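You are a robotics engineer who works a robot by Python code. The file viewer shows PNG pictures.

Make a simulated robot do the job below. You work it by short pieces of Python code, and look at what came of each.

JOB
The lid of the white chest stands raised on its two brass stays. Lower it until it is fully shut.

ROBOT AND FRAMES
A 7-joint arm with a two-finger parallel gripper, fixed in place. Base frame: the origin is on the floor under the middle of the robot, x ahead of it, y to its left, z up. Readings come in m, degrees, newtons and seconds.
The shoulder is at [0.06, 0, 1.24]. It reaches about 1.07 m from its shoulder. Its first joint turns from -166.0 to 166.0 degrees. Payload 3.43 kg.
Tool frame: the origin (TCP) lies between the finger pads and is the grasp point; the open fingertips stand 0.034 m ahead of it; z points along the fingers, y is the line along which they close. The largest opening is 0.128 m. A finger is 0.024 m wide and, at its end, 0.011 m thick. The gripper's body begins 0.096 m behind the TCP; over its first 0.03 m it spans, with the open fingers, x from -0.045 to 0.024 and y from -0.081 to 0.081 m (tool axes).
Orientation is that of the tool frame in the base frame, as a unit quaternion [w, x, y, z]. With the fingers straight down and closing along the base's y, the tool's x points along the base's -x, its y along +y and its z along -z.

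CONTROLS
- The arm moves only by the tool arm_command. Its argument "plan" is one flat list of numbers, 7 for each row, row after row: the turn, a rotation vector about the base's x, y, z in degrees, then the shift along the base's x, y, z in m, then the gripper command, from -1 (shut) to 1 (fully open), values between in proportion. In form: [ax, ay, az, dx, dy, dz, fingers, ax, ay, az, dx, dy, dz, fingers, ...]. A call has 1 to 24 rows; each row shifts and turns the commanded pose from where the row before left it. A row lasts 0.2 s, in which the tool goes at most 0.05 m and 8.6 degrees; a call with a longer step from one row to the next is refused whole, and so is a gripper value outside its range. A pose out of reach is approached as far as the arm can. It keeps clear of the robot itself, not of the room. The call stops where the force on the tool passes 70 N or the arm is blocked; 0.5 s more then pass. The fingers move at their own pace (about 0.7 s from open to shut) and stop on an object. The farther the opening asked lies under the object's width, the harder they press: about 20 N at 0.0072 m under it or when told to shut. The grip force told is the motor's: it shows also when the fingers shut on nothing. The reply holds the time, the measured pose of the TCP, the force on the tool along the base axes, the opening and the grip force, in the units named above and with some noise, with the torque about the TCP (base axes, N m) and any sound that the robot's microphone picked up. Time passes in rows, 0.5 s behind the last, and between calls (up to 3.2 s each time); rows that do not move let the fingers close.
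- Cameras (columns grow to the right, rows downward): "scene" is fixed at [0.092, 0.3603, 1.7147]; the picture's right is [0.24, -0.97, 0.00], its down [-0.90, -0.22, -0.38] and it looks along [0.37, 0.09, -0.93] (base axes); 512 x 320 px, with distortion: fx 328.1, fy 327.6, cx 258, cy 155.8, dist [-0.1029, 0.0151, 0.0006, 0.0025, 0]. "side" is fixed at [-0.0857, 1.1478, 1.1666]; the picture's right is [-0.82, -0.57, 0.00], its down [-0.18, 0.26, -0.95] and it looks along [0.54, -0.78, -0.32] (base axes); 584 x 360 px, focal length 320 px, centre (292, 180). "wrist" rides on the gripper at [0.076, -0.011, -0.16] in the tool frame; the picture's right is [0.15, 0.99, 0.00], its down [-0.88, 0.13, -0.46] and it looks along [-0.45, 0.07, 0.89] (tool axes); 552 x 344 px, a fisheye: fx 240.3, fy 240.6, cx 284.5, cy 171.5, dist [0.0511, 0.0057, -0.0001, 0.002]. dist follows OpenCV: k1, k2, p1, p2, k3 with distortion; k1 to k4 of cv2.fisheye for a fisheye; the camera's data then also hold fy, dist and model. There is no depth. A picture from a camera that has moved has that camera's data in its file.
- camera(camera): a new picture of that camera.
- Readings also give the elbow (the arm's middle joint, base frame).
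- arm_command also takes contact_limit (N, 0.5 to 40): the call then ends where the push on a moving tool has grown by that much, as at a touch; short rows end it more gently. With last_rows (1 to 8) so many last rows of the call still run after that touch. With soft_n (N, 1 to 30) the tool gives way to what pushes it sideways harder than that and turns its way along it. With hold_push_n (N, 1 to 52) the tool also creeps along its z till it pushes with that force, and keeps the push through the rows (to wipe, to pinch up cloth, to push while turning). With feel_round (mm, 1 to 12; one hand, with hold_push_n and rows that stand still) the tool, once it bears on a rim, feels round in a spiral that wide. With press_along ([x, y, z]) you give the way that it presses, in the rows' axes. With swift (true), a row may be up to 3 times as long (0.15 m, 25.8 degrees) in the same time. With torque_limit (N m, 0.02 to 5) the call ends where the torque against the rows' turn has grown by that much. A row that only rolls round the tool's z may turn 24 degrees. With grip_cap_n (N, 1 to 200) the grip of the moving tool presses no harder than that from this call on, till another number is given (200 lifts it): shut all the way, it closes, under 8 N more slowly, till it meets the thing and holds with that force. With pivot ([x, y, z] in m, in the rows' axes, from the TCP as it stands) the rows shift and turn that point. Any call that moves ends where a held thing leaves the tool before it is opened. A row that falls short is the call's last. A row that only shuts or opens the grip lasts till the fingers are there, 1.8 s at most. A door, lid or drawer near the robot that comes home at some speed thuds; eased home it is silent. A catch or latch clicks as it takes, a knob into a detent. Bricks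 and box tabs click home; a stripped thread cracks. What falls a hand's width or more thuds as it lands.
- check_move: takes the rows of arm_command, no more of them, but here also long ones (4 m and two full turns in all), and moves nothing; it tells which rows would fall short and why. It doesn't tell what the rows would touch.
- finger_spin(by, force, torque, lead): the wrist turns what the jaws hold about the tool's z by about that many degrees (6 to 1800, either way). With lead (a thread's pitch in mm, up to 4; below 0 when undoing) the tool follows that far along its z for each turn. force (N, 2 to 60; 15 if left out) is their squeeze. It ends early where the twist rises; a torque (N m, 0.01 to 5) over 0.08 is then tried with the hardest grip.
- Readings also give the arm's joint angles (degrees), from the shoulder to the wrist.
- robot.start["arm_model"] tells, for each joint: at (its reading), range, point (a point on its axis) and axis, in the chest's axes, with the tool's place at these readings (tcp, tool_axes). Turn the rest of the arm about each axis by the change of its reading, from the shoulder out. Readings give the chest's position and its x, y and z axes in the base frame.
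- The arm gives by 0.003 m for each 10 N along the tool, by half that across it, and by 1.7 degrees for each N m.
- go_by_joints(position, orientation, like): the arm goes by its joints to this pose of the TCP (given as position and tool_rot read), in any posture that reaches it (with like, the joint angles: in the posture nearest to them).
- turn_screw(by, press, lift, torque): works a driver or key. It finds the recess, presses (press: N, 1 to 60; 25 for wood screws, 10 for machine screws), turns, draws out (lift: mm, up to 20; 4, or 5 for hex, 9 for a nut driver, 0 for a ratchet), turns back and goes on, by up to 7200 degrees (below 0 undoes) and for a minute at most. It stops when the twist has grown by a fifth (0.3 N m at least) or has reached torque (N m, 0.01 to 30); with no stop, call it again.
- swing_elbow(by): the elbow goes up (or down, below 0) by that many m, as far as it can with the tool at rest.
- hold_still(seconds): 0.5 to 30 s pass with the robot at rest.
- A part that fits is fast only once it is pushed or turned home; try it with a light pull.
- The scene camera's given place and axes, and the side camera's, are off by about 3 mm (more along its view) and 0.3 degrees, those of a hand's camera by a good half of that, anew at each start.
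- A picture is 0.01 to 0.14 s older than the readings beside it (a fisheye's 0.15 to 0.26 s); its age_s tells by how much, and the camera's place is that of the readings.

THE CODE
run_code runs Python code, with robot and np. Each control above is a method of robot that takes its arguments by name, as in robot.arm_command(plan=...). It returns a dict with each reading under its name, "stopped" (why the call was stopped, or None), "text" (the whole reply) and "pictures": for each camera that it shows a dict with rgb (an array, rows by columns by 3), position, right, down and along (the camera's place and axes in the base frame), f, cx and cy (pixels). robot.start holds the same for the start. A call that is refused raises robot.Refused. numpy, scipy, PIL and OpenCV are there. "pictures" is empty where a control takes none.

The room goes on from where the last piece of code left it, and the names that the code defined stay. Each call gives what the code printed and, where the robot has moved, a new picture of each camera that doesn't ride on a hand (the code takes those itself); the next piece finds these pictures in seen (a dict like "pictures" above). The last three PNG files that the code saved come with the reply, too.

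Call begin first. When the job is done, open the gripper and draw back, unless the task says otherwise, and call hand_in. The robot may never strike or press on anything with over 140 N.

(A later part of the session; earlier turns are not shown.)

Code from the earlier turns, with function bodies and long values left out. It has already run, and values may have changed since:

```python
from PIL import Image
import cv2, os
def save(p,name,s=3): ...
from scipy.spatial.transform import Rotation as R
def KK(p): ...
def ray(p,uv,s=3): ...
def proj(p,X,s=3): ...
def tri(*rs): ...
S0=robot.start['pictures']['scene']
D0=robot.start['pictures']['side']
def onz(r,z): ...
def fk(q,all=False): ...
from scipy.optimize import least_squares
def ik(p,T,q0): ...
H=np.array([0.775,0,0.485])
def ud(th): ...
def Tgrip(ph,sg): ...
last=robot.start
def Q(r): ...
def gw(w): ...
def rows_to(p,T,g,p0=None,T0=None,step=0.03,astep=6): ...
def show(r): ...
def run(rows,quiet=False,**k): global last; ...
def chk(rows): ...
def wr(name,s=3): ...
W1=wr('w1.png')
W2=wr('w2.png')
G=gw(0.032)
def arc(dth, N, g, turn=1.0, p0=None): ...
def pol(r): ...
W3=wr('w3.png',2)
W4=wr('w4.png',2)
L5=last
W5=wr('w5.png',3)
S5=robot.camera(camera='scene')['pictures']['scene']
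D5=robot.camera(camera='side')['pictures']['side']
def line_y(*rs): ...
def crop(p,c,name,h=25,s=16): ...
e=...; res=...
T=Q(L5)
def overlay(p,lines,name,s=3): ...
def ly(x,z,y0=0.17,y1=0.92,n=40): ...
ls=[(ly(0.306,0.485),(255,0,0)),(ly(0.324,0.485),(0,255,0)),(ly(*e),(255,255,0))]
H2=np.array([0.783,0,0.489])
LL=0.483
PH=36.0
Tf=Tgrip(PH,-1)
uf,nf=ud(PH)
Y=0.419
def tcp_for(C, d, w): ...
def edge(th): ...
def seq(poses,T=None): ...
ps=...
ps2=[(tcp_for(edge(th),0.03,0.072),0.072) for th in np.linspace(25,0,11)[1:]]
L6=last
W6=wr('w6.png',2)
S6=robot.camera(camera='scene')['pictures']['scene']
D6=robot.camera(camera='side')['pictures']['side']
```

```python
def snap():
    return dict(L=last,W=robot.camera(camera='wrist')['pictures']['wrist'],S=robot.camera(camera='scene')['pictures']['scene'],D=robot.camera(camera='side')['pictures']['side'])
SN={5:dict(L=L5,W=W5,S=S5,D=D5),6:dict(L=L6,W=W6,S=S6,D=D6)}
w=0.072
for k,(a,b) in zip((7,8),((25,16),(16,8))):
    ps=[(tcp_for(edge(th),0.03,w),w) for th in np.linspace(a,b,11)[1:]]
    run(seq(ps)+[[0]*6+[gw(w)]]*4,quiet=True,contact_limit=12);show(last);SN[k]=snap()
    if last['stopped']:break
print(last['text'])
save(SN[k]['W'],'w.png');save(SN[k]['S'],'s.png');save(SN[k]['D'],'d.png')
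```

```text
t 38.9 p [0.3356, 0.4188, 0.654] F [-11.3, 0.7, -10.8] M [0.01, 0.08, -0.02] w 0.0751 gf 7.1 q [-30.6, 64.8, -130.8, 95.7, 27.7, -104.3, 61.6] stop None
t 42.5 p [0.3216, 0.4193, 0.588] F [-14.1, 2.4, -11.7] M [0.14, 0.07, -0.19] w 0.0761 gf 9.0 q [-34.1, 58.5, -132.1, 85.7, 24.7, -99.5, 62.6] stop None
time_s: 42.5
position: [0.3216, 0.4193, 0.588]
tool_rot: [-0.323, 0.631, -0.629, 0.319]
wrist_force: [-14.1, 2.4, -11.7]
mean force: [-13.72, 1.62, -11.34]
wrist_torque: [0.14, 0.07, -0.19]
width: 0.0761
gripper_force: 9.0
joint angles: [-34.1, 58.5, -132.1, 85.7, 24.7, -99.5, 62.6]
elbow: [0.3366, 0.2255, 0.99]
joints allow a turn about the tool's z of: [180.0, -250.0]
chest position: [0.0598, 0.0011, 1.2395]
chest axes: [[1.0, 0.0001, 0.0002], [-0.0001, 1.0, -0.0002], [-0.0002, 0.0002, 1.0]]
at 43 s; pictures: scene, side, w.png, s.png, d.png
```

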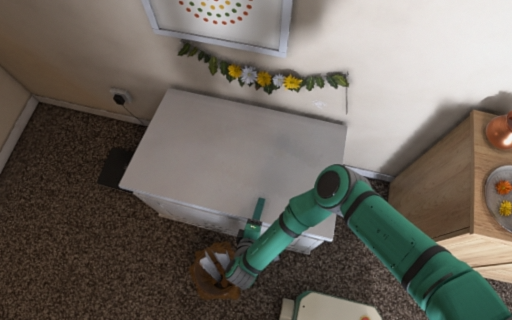

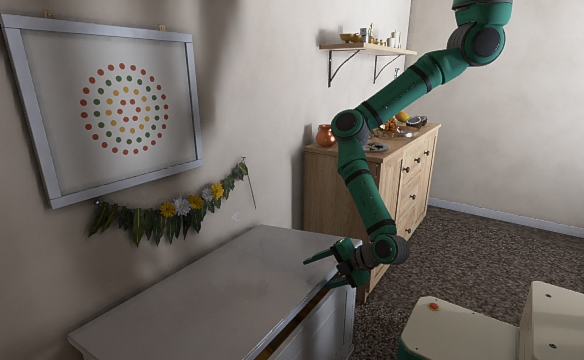

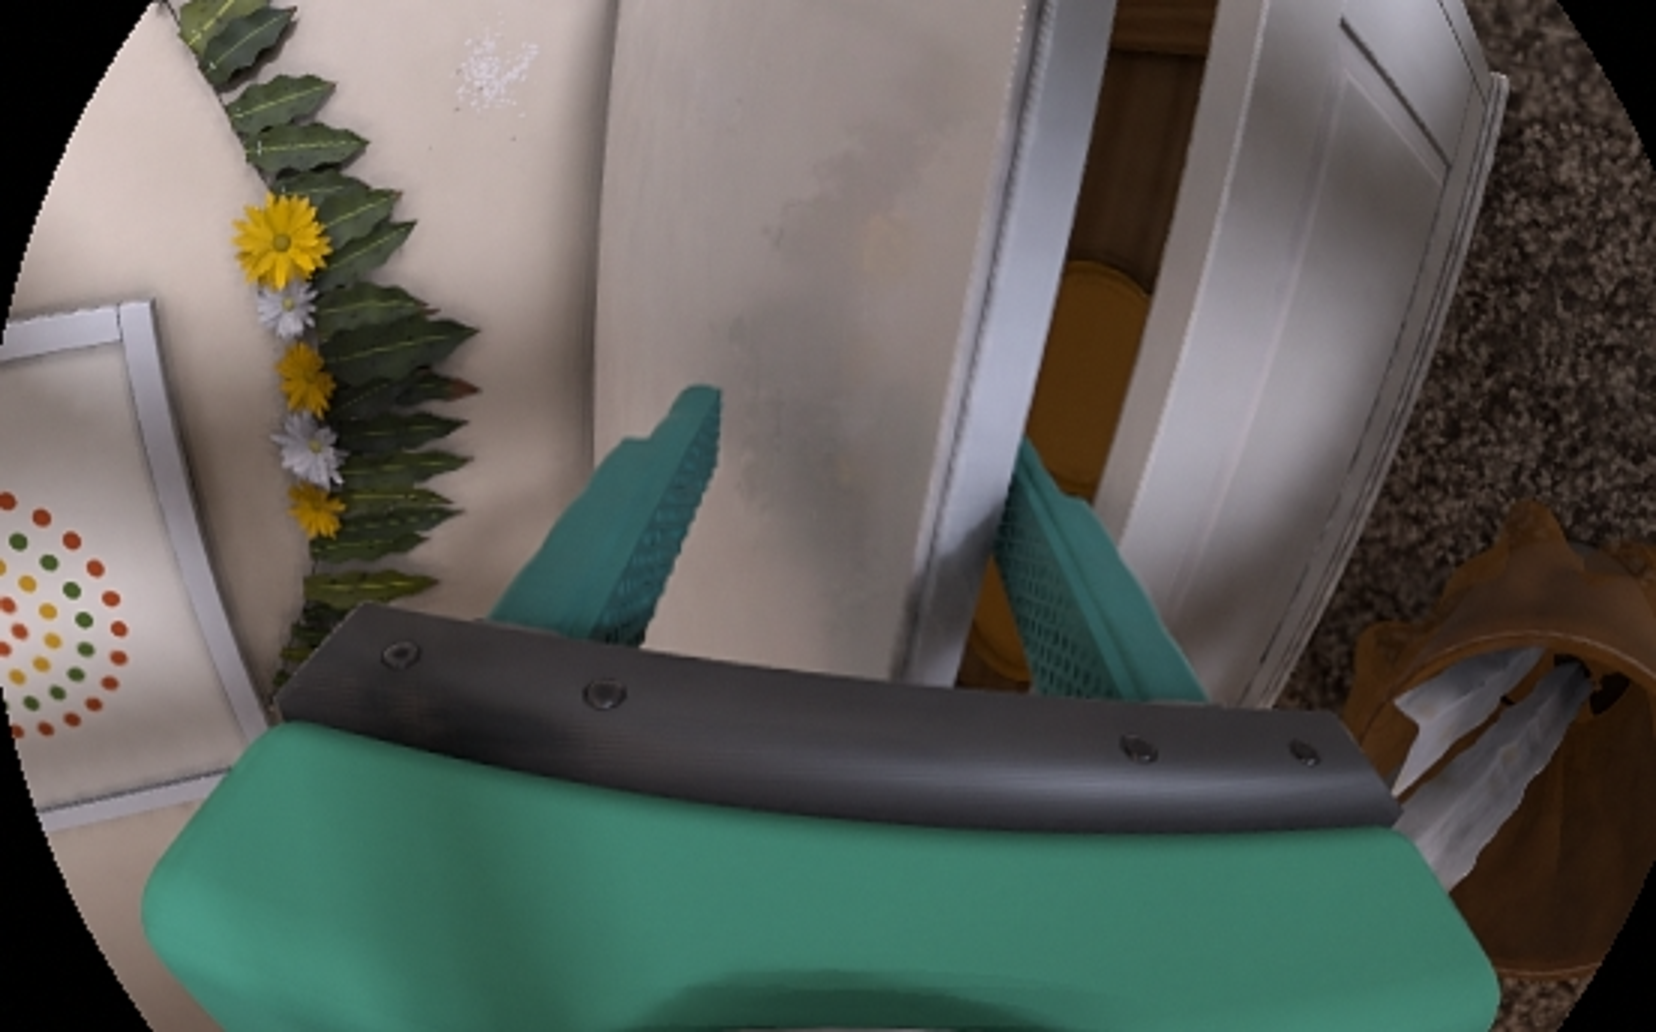

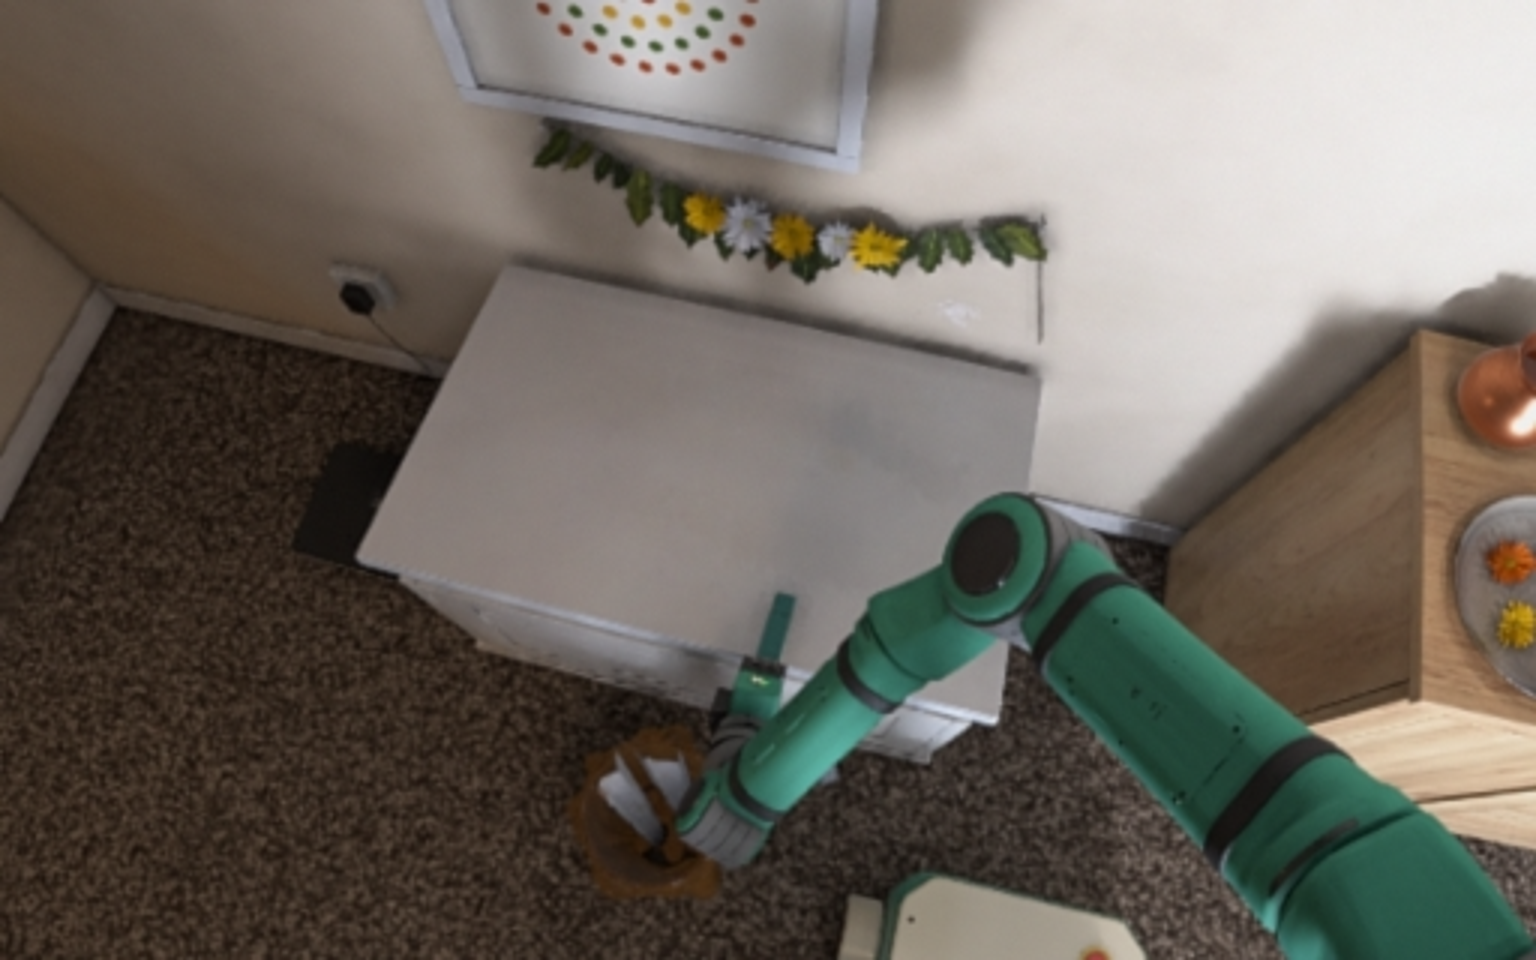

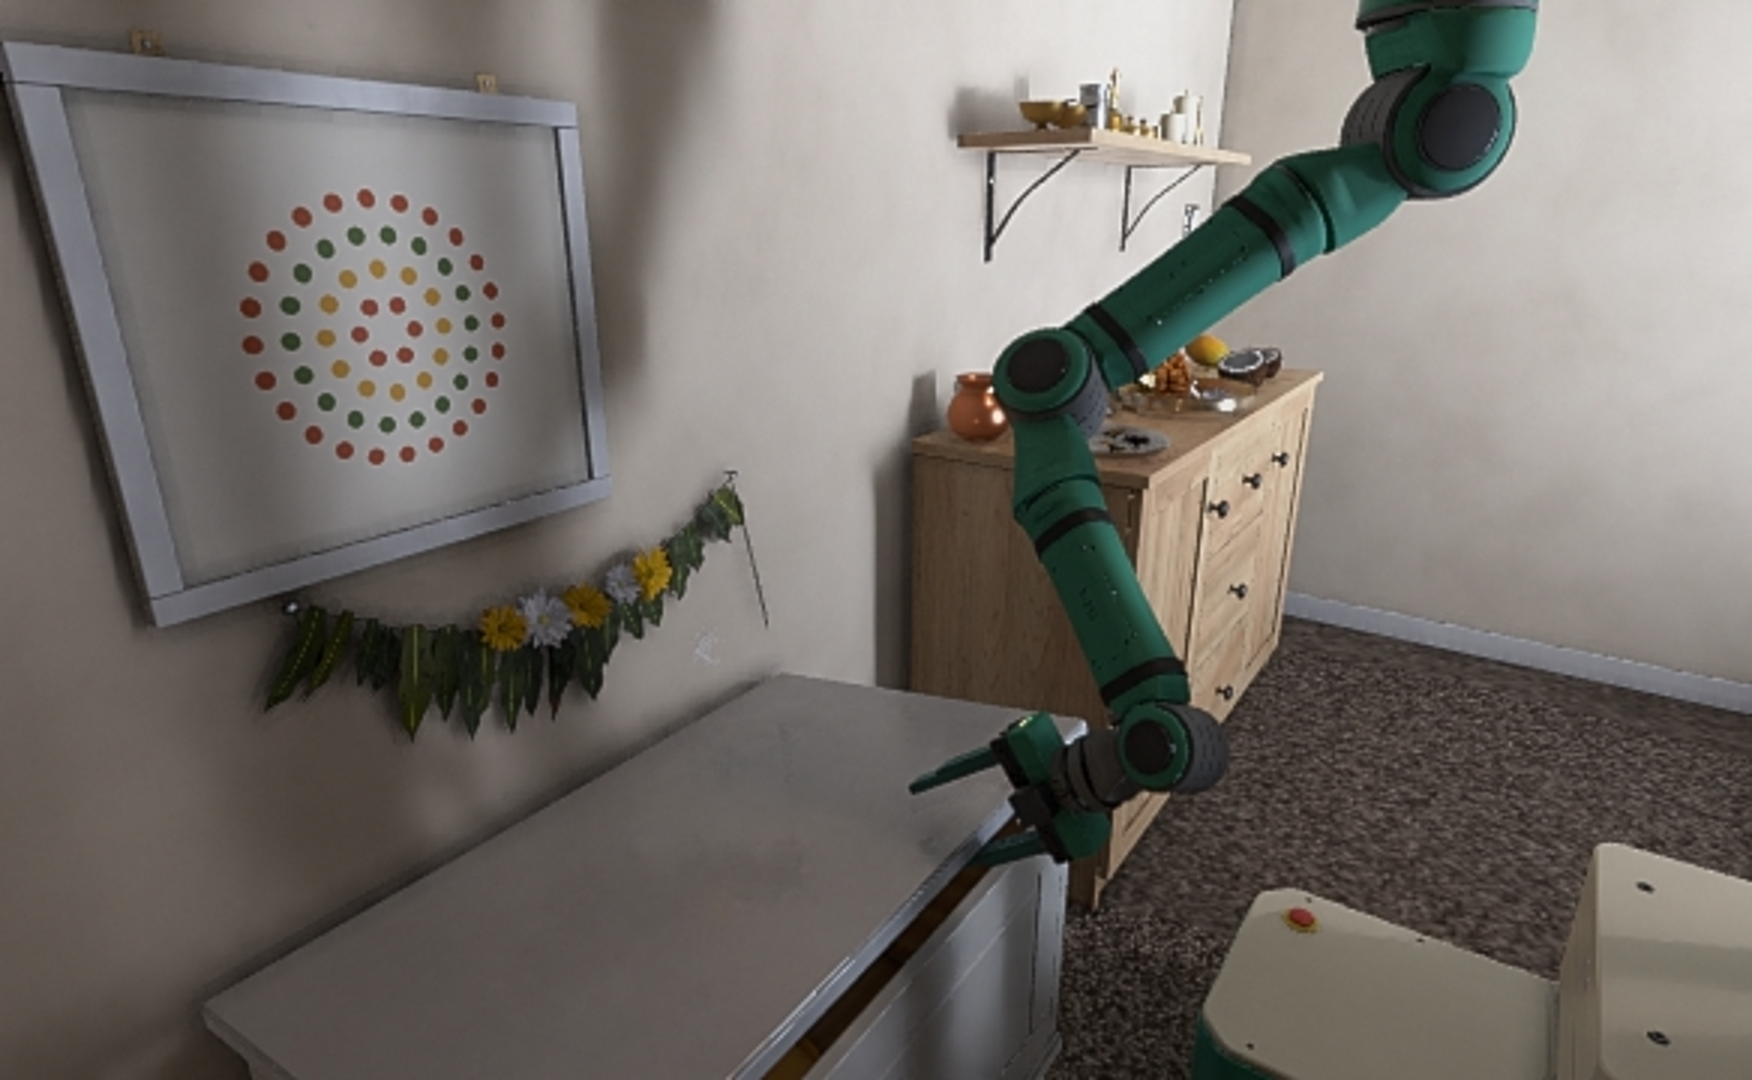

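```python
from scipy.ndimage import map_coordinates, gaussian_filter1d
def prof(p,x,z,y0,y1,h=8,n=25):
    ys=np.linspace(y0,y1,n);X=np.array([[x,y,z] for y in ys]);uv=proj(p,X,1);t=proj(p,X+[0,.001,0],1)-uv;t/=np.linalg.norm(t,axis=1)[:,None]
    nn=np.stack([-t[:,1],t[:,0]],1); 
    ref=proj(p,X+[-.001,0,-.001 if p.get('model')=='fisheye' else 0],1)-uv
    if (nn*ref).sum()<0: nn=-nn
    s=np.arange(-h,h+.01,.125);g=p['rgb'].astype(float).mean(2)
    I=np.array([map_coordinates(g,[uv[i,1]+s*nn[i,1],uv[i,0]+s*nn[i,0]],order=3) for i in range(n)]).mean(0)
    return s,I,uv[n//2],nn[n//2]
def edgeat(p,x,z,y0,y1,sg,h=6,lo=None,hi=None):
    s,I,uv,nn=prof(p,x,z,y0,y1,h);d=np.gradient(gaussian_filter1d(I,3))*sg
    if lo is not None: d[(s<lo)|(s>hi)]=-1
    i=d.argmax();return ray(p,uv+nn*s[i],1),s[i],d[i]*8
rs=[]
for nm,p in [('W1',W1),('W2',W2),('W3',W3),('W4',W4),('W5',W5),('W6',W6),('W7',SN[7]['W']),('W8',SN[8]['W'])]:
    r_,s_,d_=edgeat(p,0.324,0.492,0.32,0.38,1);rs.append(r_);print(nm,s_,d_)
inn,res=line_y(*rs);print('inner',inn,res)
for nm,p in [('W1',W1),('W2',W2),('W3',W3),('W4',W4),('W5',W5),('W6',W6),('W7',SN[7]['W']),('W8',SN[8]['W'])]:
    r_,s_,d_=edgeat(p,inn[0]-0.017,inn[1],0.32,0.38,-1,h=4);print(nm,s_,round(d_,1),onz(r_,inn[1]))
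r_,s_,d_=edgeat(S0,inn[0],inn[1],0.3,0.5,1);print('scene inner',s_,d_,onz(r_,inn[1]))
r_,s_,d_=edgeat(D0,inn[0],inn[1],0.25,0.5,1);print('side inner',s_,d_,onz(r_,inn[1]))
for k in (5,6,7,8):
    L=SN[k]['L'];T=Q(L);p=SN[k]['W'];c=np.array(L['position'])+T@[0,L['width']/2,0.004]
    r_,s_,d_=edgeat(p,c[0],c[2],0.36,0.395,-1);o,d=r_;t=(L['width']/2-T[:,1]@(o-L['position']))/(T[:,1]@d);X=o+t*d
    print(k,s_,round(d_,1),X,T.T@(X-L['position']));SN[k]['ray']=r_
s,I,uv,nn=prof(SN[8]['S'],0.30,0.555,0.55,0.85,6)
print(np.round(I[::4]),s[::4])
Image.fromarray(SN[8]['W']['rgb']).crop((290,110,410,230)).resize((1080,1080),Image.BICUBIC).save('c1.png')
Image.fromarray(SN[8]['S']['rgb']).crop((105,165,185,215)).resize((1280,800),Image.BICUBIC).save('c2.png')
```

```text
W1 -1.125 52.011973101940896
W2 -1.125 46.74556105567149
W3 -0.5 48.392835514176284
W4 1.5 41.24321060180881
W5 4.625 45.70010698183563
W6 5.375 39.37179468329015
W7 -2.875 2.062331841982626
W8 5.125 1.7758678863181956
inner [0.3225 0.4855] [-0.0024 -0.0014 -0.0001  0.002   0.0041  0.0041 -0.0072  0.0001]
W1 -0.625 85.7 [0.3075 0.3501 0.4855]
W2 -0.5 84.3 [0.307  0.3501 0.4855]
W3 -0.125 91.7 [0.3059 0.35   0.4855]
W4 1.25 95.6 [0.3031 0.3499 0.4855]
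W5 3.125 14.5 [0.301  0.3498 0.4855]
W6 3.5 9.6 [0.3009 0.3498 0.4855]
W7 1.125 0.9 [0.3042 0.35   0.4855]
W8 1.375 1.8 [0.3041 0.35   0.4855]
scene inner -0.25 54.86404819429538 [0.3234 0.4    0.4855]
side inner 0.875 72.21832494736708 [0.3194 0.3762 0.4855]
5 -0.5 64.4 [0.3754 0.3779 0.7539] [0.0408 0.017  0.0061]
6 2.25 70.4 [0.3395 0.3764 0.697 ] [ 0.0423  0.0371 -0.0021]
7 2.625 73.6 [0.3119 0.3763 0.6246] [ 0.0426  0.0375 -0.0019]
8 1.25 71.3 [0.3    0.3769 0.5566] [0.0424 0.0381 0.0007]
[132. 132. 132. 132. 134. 137. 143. 148. 151. 149. 142. 132. 124. 121.
 124. 128. 129. 127. 125. 123. 122. 122. 120. 117. 115.] [-6.  -5.5 -5.  -4.5 -4.  -3.5 -3.  -2.5 -2.  -1.5 -1.  -0.5  0.   0.5
  1.   1.5  2.   2.5  3.   3.5  4.   4.5  5.   5.5  6. ]
at 43 s; pictures: c1.png, c2.png
```

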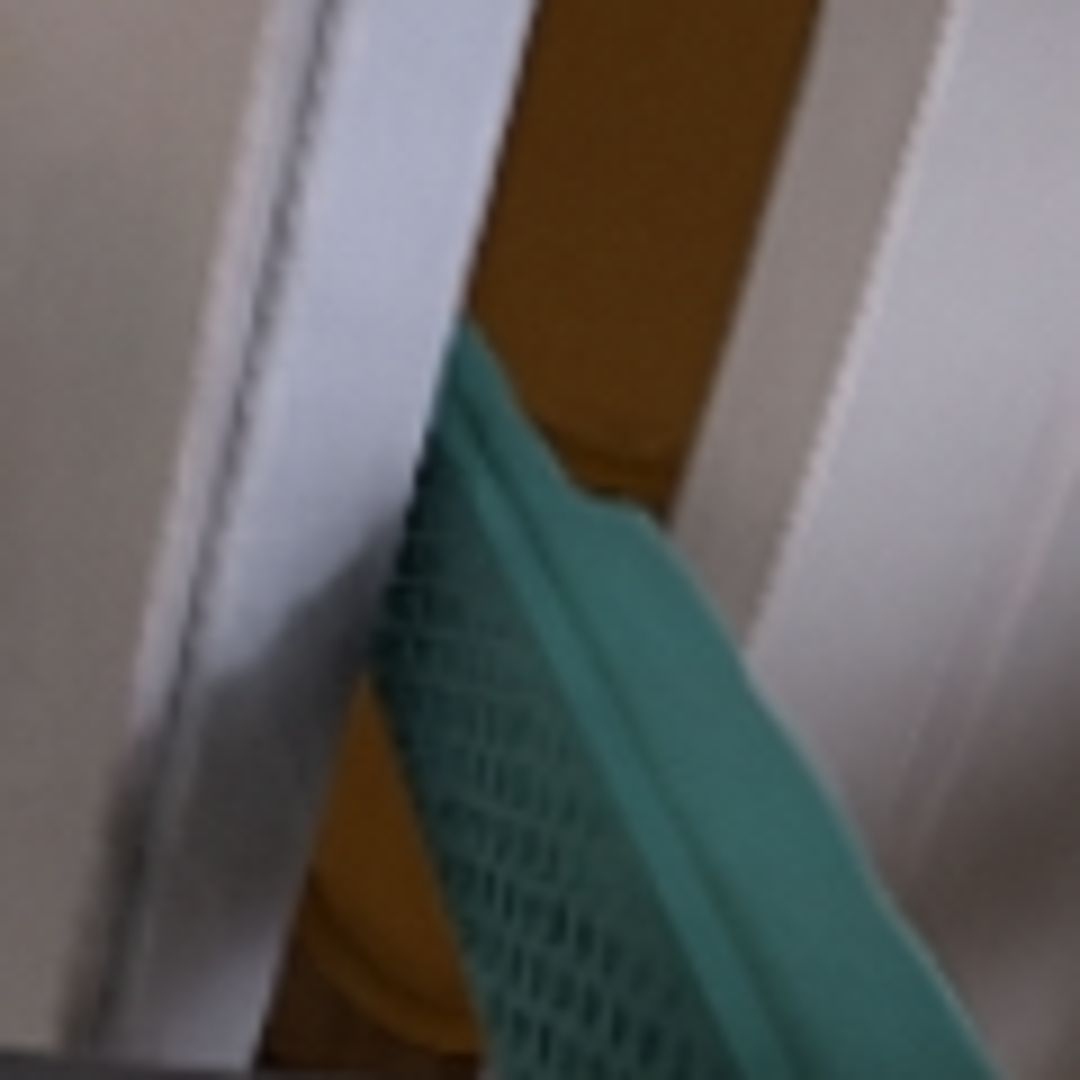

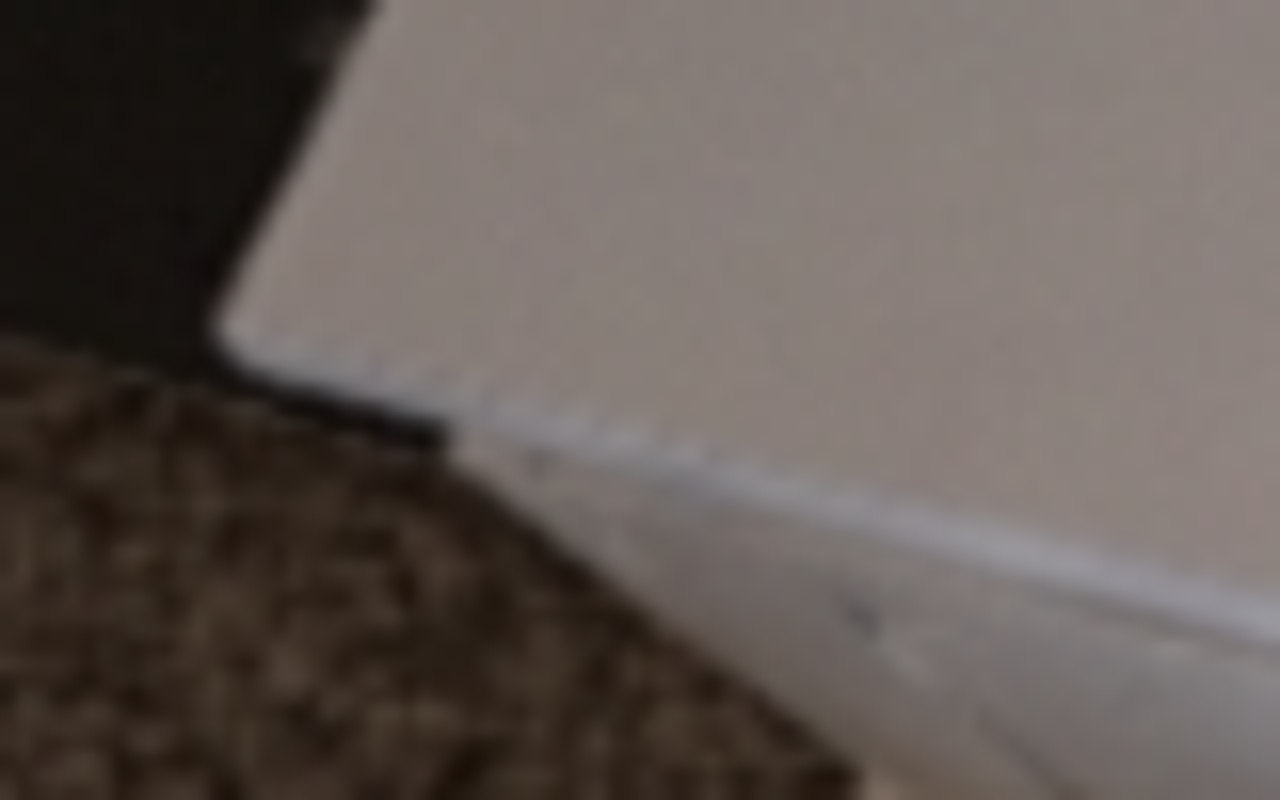

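```python
WS=[('W1',W1),('W2',W2),('W3',W3),('W4',W4),('W5',W5),('W6',W6),('W7',SN[7]['W']),('W8',SN[8]['W'])]
inn=np.array([0.324,0.48])
for it in range(2):
    o=[edgeat(p,inn[0],inn[1],0.32,0.38,1,h=8) for nm,p in WS]
    inn,res=line_y(*[a[0] for a in o]);print('inner',inn,res,[round(a[2]) for a in o])
for nm,p in WS[:4]:
    r_,s_,d_=edgeat(p,inn[0]-0.017,inn[1],0.32,0.38,-1,h=4);print(nm,s_,round(d_,1),onz(r_,inn[1]))
for nm,p in WS[-2:]:
    r_,s_,d_=edgeat(p,inn[0]-0.017,inn[1],0.32,0.38,1,h=4);print(nm,s_,round(d_,1),onz(r_,inn[1]))
r_,s_,d_=edgeat(S0,inn[0],inn[1],0.3,0.5,1);print('scene inner',s_,d_,onz(r_,inn[1]))
r_,s_,d_=edgeat(S0,inn[0],inn[1],0.6,0.85,1);print('scene inner',s_,d_,onz(r_,inn[1]))
r_,s_,d_=edgeat(D0,inn[0],inn[1],0.25,0.5,1);print('side inner',s_,d_,onz(r_,inn[1]))
g={5:(0.3754,0.7539),6:(0.3395,0.697),7:(0.3119,0.6246),8:(0.3,0.5566)}
EE=[]
for k in (5,6,7,8):
    rs_,s1,d1=edgeat(SN[k]['S'],*g[k],*((0.6,0.85) if k<7 else (0.9,0.93)),-1,h=3)
    rd_,s2,d2=edgeat(SN[k]['D'],*g[k],0.5,0.68,-1,h=5) if False else (None,0,0)
    e,_=line_y(rs_,SN[k]['ray']);L=SN[k]['L'];print(k,s1,round(d1),e,Q(L).T@(np.array([e[0],L['position'][1],e[1]])-L['position']),L['width']/2);EE.append(e)
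EE=np.array(EE+[[0.650,0.953]])
s=least_squares(lambda v:np.linalg.norm(EE-[v[0],inn[1]+0.002],axis=1)-v[1],[0.78,0.48]);print(s.x,s.fun,'closed edge',s.x[0]-s.x[1])
# finger tips in the wrist picture, for a check of the hand camera
L1p=np.array([0.6603,0.419,0.9593]);T=R.from_quat([0.702,-0.702,0.088,-0.088]).as_matrix()
print(proj(W2,[L1p+T@[x,y,0.034] for x in (0.012,-0.012) for y in (-0.0353-.011,-0.0353,0.0353,0.0353+.011)],9)-[9*220,9*110])
Image.fromarray(W2['rgb']).crop((220,110,370,200)).resize((1350,810),Image.BICUBIC).save('c1.png')
```

```text
inner [0.3201 0.4778] [-0.0017  0.0001  0.0007  0.0006  0.0004  0.0004  0.0001 -0.0008] [52, 47, 48, 41, 46, 46, 41, 41]
inner [0.3201 0.4775] [-0.0017  0.0001  0.0007  0.0005  0.0006  0.0004  0.0001 -0.0008] [52, 47, 49, 41, 46, 46, 41, 41]
W1 -0.375 85.5 [0.3043 0.3501 0.4775]
W2 0.125 84.3 [0.3027 0.35   0.4775]
W3 0.375 91.2 [0.3021 0.3499 0.4775]
W4 0.5 95.6 [0.3022 0.35   0.4775]
W7 -1.375 20.5 [0.3047 0.3501 0.4775]
W8 -2.875 23.1 [0.3061 0.3501 0.4775]
scene inner -1.25 54.89938757948738 [0.3249 0.4    0.4775]
scene inner -1.375 52.79519990645241 [0.3255 0.7254 0.4775]
side inner -1.125 73.54095876907596 [0.3242 0.3732 0.4775]
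5 -1.25 63 [0.3813 0.7479] [0.     0.0183 0.0143] 0.017
6 -1.5 67 [0.347 0.687] [-0.      0.0406  0.0101] 0.03715
7 -1.25 64 [0.3181 0.6166] [0.0001 0.0406 0.0077] 0.03755
8 -0.5 57 [0.3025 0.5534] [0.     0.0392 0.0049] 0.03805
[0.7936 0.4941] [-0.0022 -0.0017  0.0007  0.0025  0.0006] closed edge 0.29945320083676746
[[  95.6124  174.3584]
 [ 210.7873  188.6898]
 [ 952.2613  293.3356]
 [1062.4198  310.7198]
 [  81.6225  407.7415]
 [ 191.5899  422.1206]
 [ 900.3194  517.7532]
 [1006.1726  532.4767]]
at 43 s; pictures: c1.png
```

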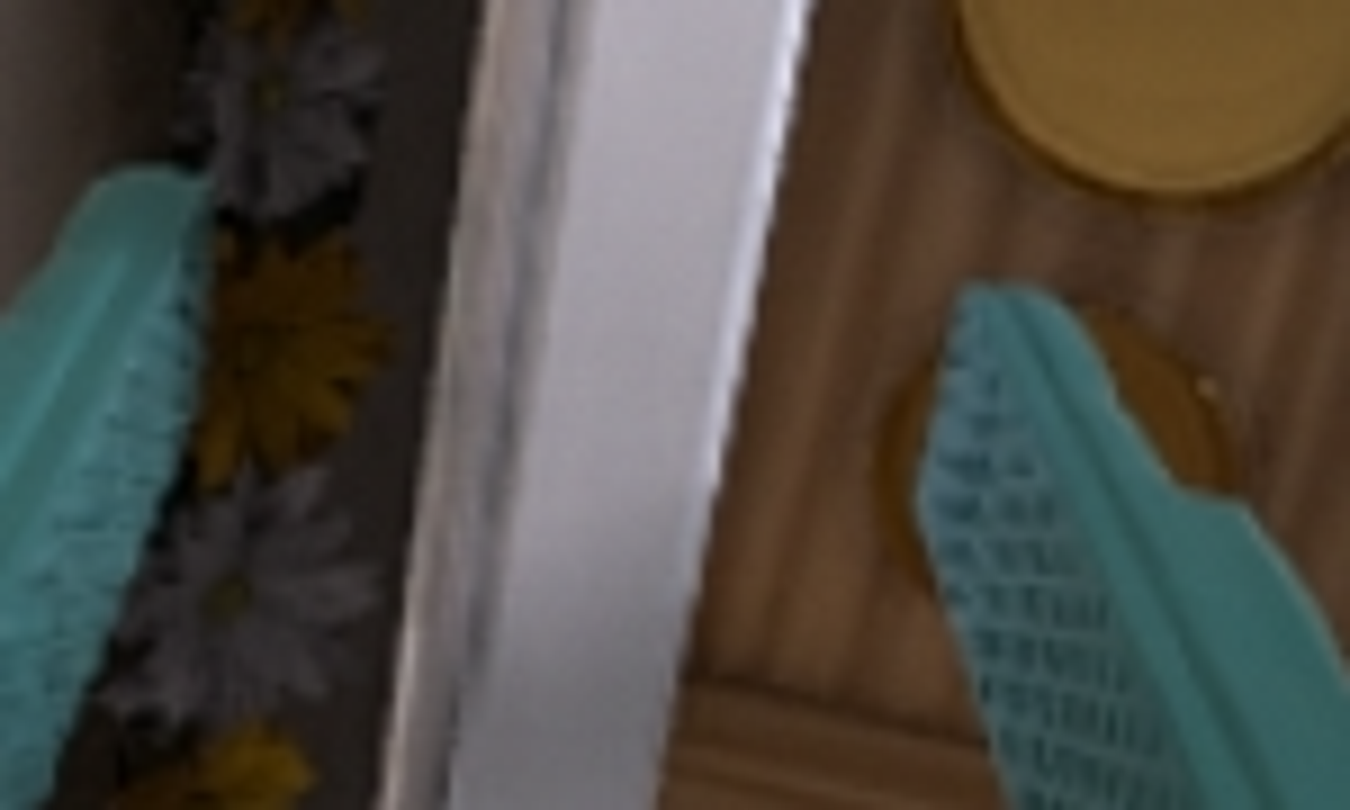

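```python
def tip(L=None):
    L=L or last; return np.array(L['position'])+Q(L)@[0,L['width']/2,0.034]
def tipto(x,z,n,lim=12,hold=3):
    d=np.array([x,Y,z])-tip(); rv=np.degrees(R.from_matrix(Tf@Q(last).T).as_rotvec())
    d[1]=0
    run([[0,0,0]+list(d/n)+[gw(w)]]*n+[[0]*6+[gw(w)]]*hold,quiet=True,contact_limit=lim);show(last);print('tip',tip(),[l for l in last['text'].split('\n') if not any(l.startswith(a) for a in ('time','pos','tool','wrist','width','grip','joint','elbow','chest'))])
def meas(k,name='c1.png'):
    SN[k]=snap();L=last;T=Q(L);p=SN[k]['W'];t_=tip()
    dd=max((t_[0]-0.293)/np.cos(np.radians(PH)),0);c=t_-T[:,2]*dd
    r_,s_,d_=edgeat(p,c[0],c[2],0.36,0.395,-1);o,d=r_;t=(L['width']/2-T[:,1]@(o-L['position']))/(T[:,1]@d);X=o+t*d
    print('edge',s_,round(d_,1),X,'overlap',0.034-(T.T@(X-L['position']))[2])
    Image.fromarray(p['rgb']).crop((280,90,420,230)).resize((1120,1120),Image.BICUBIC).save(name)
print(tip())
tipto(0.313,0.498,10)
meas(9)
Image.fromarray(SN[9]['D']['rgb']).crop((270,240,390,350)).resize((1080,990),Image.BICUBIC).save('c2.png')
```

```text
[0.3267 0.4195 0.5372]
t 45.4 p [0.3115, 0.4175, 0.5472] F [-4.6, -0.2, -13.1] M [0.14, -0.18, -0.05] w 0.0745 gf 6.2 q [-37.4, 54.5, -132.5, 78.0, 23.6, -96.5, 63.4] stop None
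tip [0.3177 0.4177 0.4972] ['mean force: [-3.49, -0.94, -12.84]']
edge -0.375 73.3 [0.2934 0.3776 0.5145] overlap 0.030244251057212714
at 45 s; pictures: scene, side, c1.png, c2.png
```

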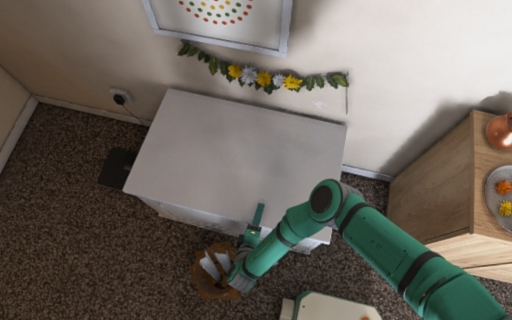

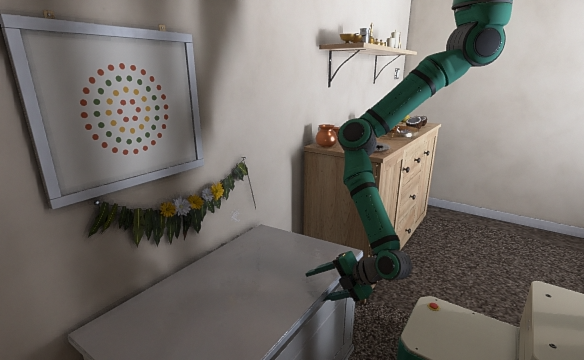

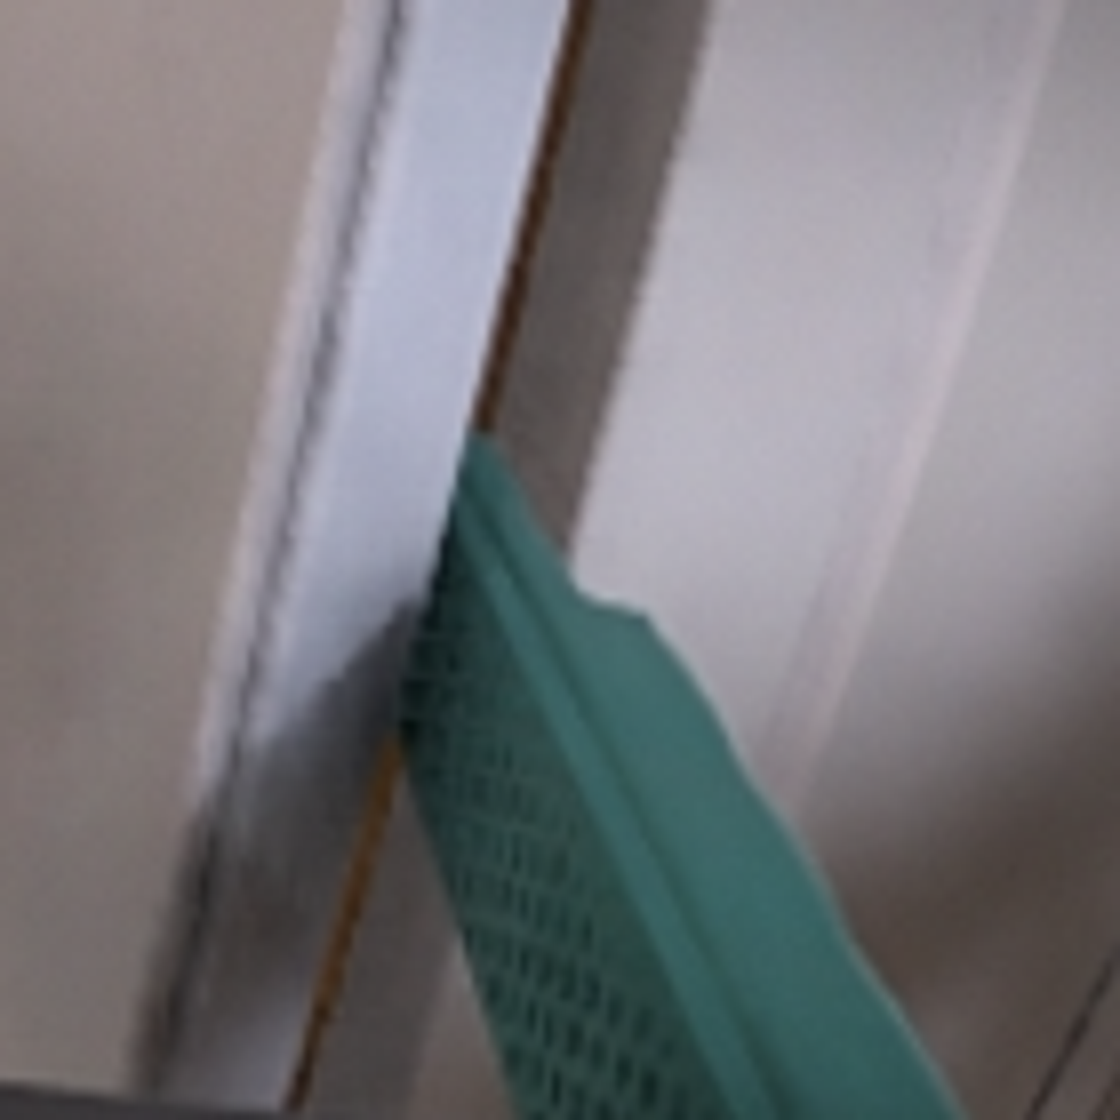

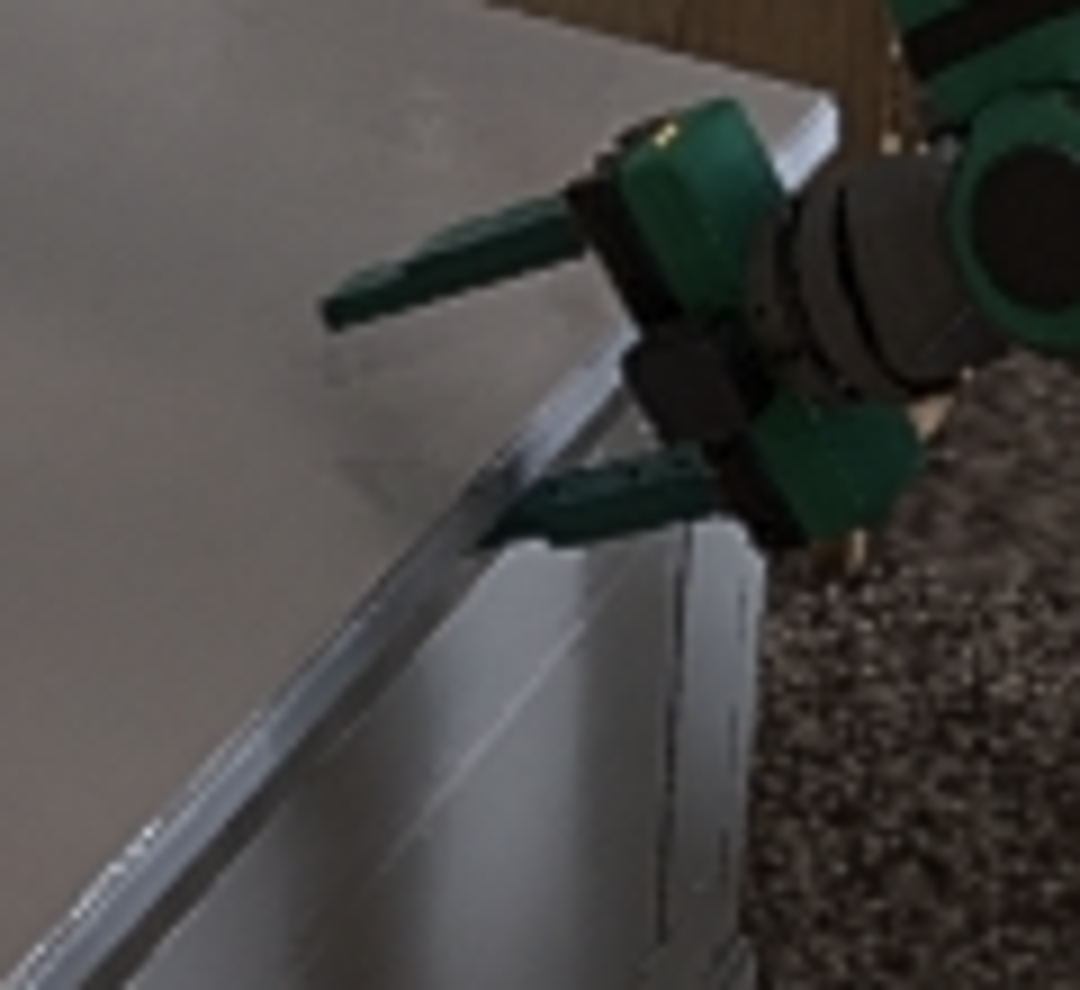

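```python
tipto(0.307,0.492,8)
meas(10)
for k in (9,10):
    p=SN[k]['W'];r_,s_,d_=edgeat(p,0.304,0.4775,0.32,0.38,1,h=5);print(k,s_,round(d_,1),onz(r_,0.4775))
```

```text
t 47.6 p [0.3011, 0.4177, 0.5415] F [-3.4, 0.7, -14.1] M [-0.04, -0.01, 0.03] w 0.0749 gf 6.8 q [-38.2, 53.3, -131.8, 77.2, 23.2, -96.5, 63.6] stop stopped in row 9: the force on the tool changed by as much as was asked; the commanded pose now lies on the row's line, as far along as the tool got
tip [0.3068 0.4179 0.4912] ["stopped in row 9: the force on the tool changed by as much as was asked; the commanded pose now lies on the row's line, as far along as the tool got"]
edge 1.0 60.2 [0.2904 0.3769 0.5031] overlap 0.020628665482556208
9 -0.375 25.6 [0.3044 0.35   0.4775]
10 -0.5 28.6 [0.3045 0.35   0.4775]
at 48 s; pictures: scene, side, c1.png
```

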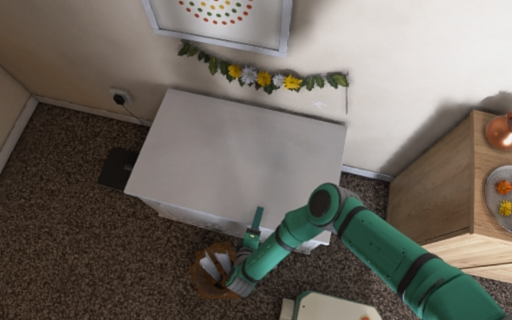

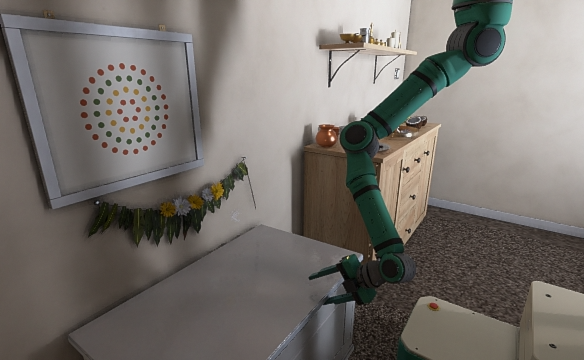

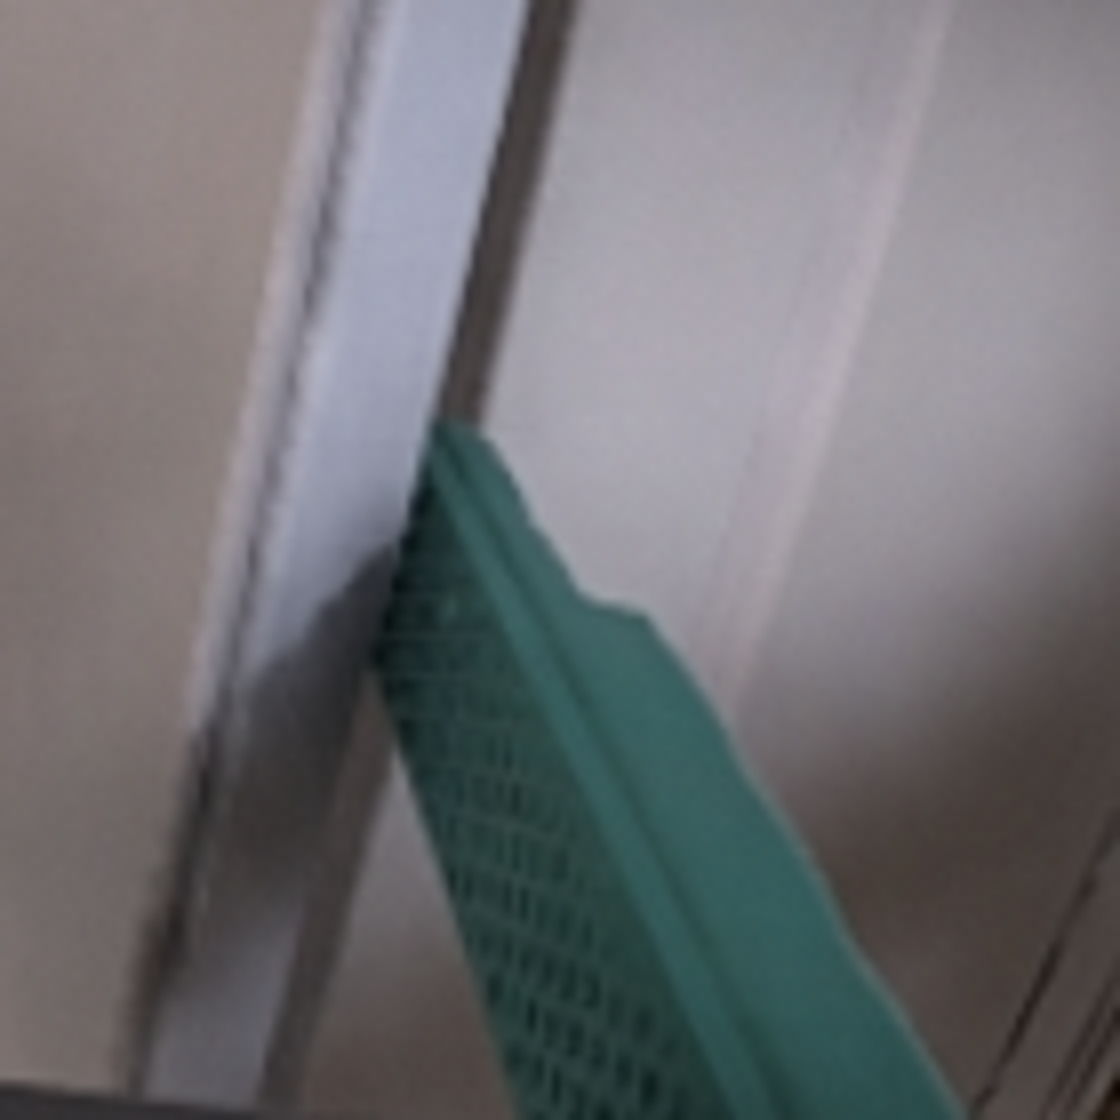

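```python
tipto(0.3022,0.484,12,lim=15)
meas(11)
p=SN[11]['W']
```

```text
t 50.7 p [0.2969, 0.4189, 0.5342] F [-3.0, -0.8, -13.5] M [0.12, 0.03, -0.05] w 0.075 gf 6.7 q [-38.9, 52.4, -131.5, 75.8, 23.0, -96.1, 63.7] stop None
tip [0.3025 0.4192 0.4839] ['mean force: [-3.27, 0.2, -13.21]']
edge 0.0 10.8 [0.2929 0.3775 0.4908] overlap 0.012225212903769083
at 51 s; pictures: scene, side, c1.png
```

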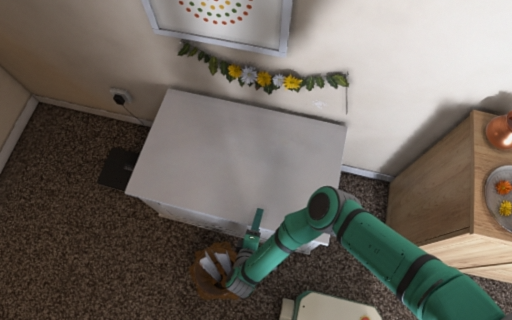

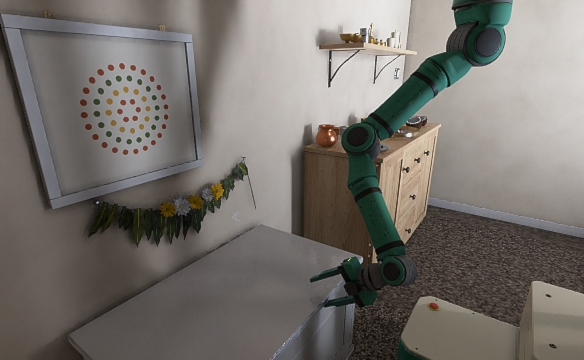

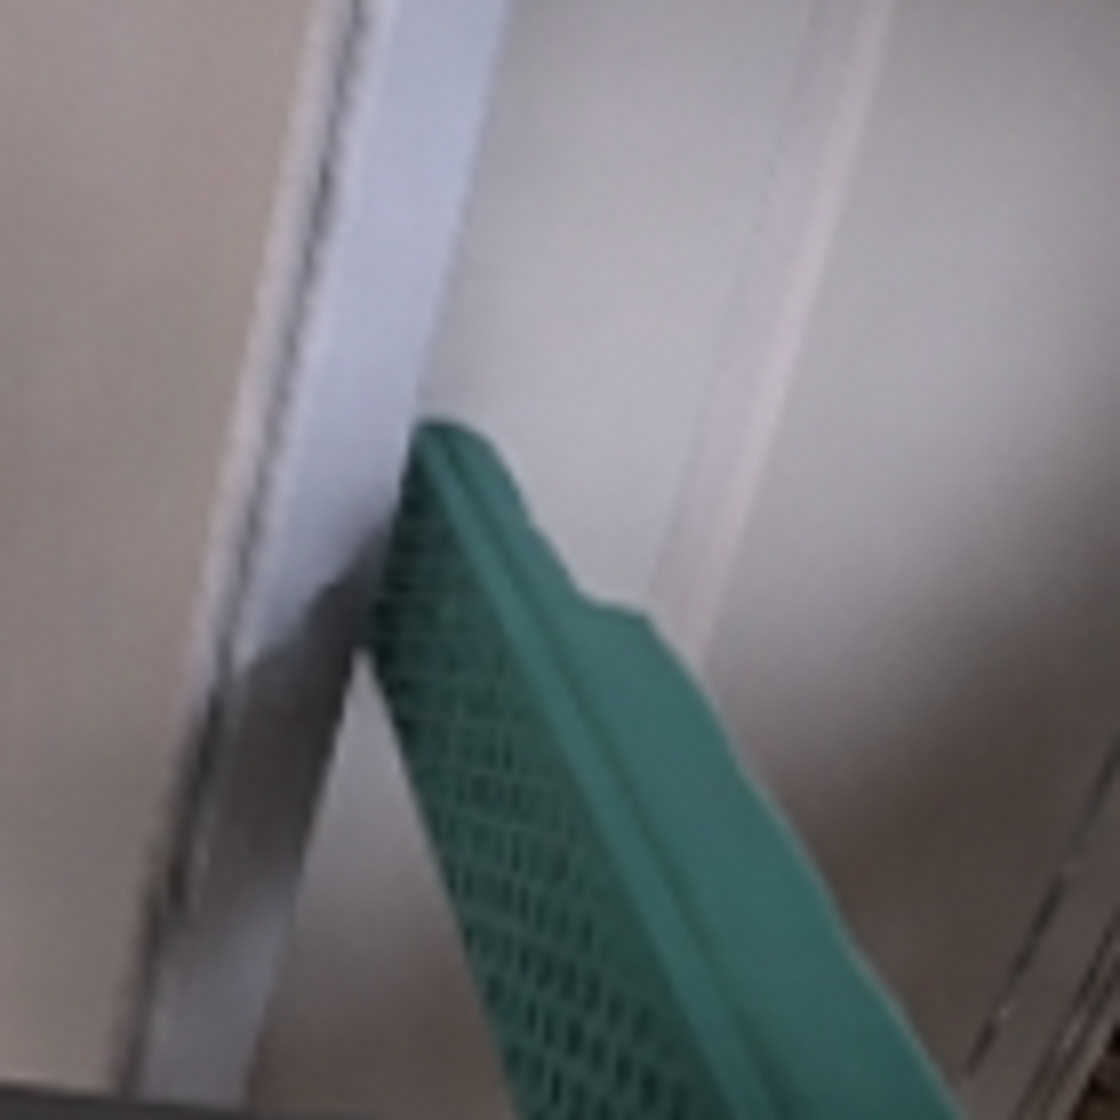

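```python
import re
def mf(): 
    m=re.search(r'mean force: \[(.*?)\]',last['text']); return np.array([float(v) for v in m.group(1).split(',')]) if m else np.array(last['wrist_force'])
for i in range(12):
    dx=float(np.clip(0.3022-tip()[0],-0.0007,0.0))
    run([[0,0,0,dx/3,0,-0.002/3,gw(w)]]*3+[[0]*6+[gw(w)]]*3,quiet=True,contact_limit=15)
    F=mf();print(tip(),F,last['width'],last['stopped'],[l for l in last['text'].split('\n') if not any(l.startswith(a) for a in ('time','pos','tool','wrist','width','grip','joint','elbow','chest','mean'))])
    if F[2]>-1.2 or last['stopped']: break
meas(12)
```

```text
[0.3017 0.4184 0.48  ] [ -4.34   0.19 -13.13] 0.0751 None []
[0.3017 0.4171 0.4804] [ -4.38   0.03 -13.22] 0.0751 None []
[0.3006 0.4176 0.4775] [ -4.5    1.19 -13.03] 0.0751 None []
[0.301  0.4179 0.4774] [-6.09 -1.05 -7.02] 0.0737 None []
[0.3012 0.4179 0.4774] [-5.69 -1.13 -3.2 ] 0.0728 None []
[0.3009 0.4193 0.4751] [-2.75  0.5  -2.84] 0.0738 None []
[0.301  0.4194 0.4752] [-4.27  1.45  1.26] 0.0728 None []
edge -1.625 12.5 [0.2979 0.3787 0.4773] overlap 0.004056025544334159
at 61 s; pictures: scene, side, c1.png
```

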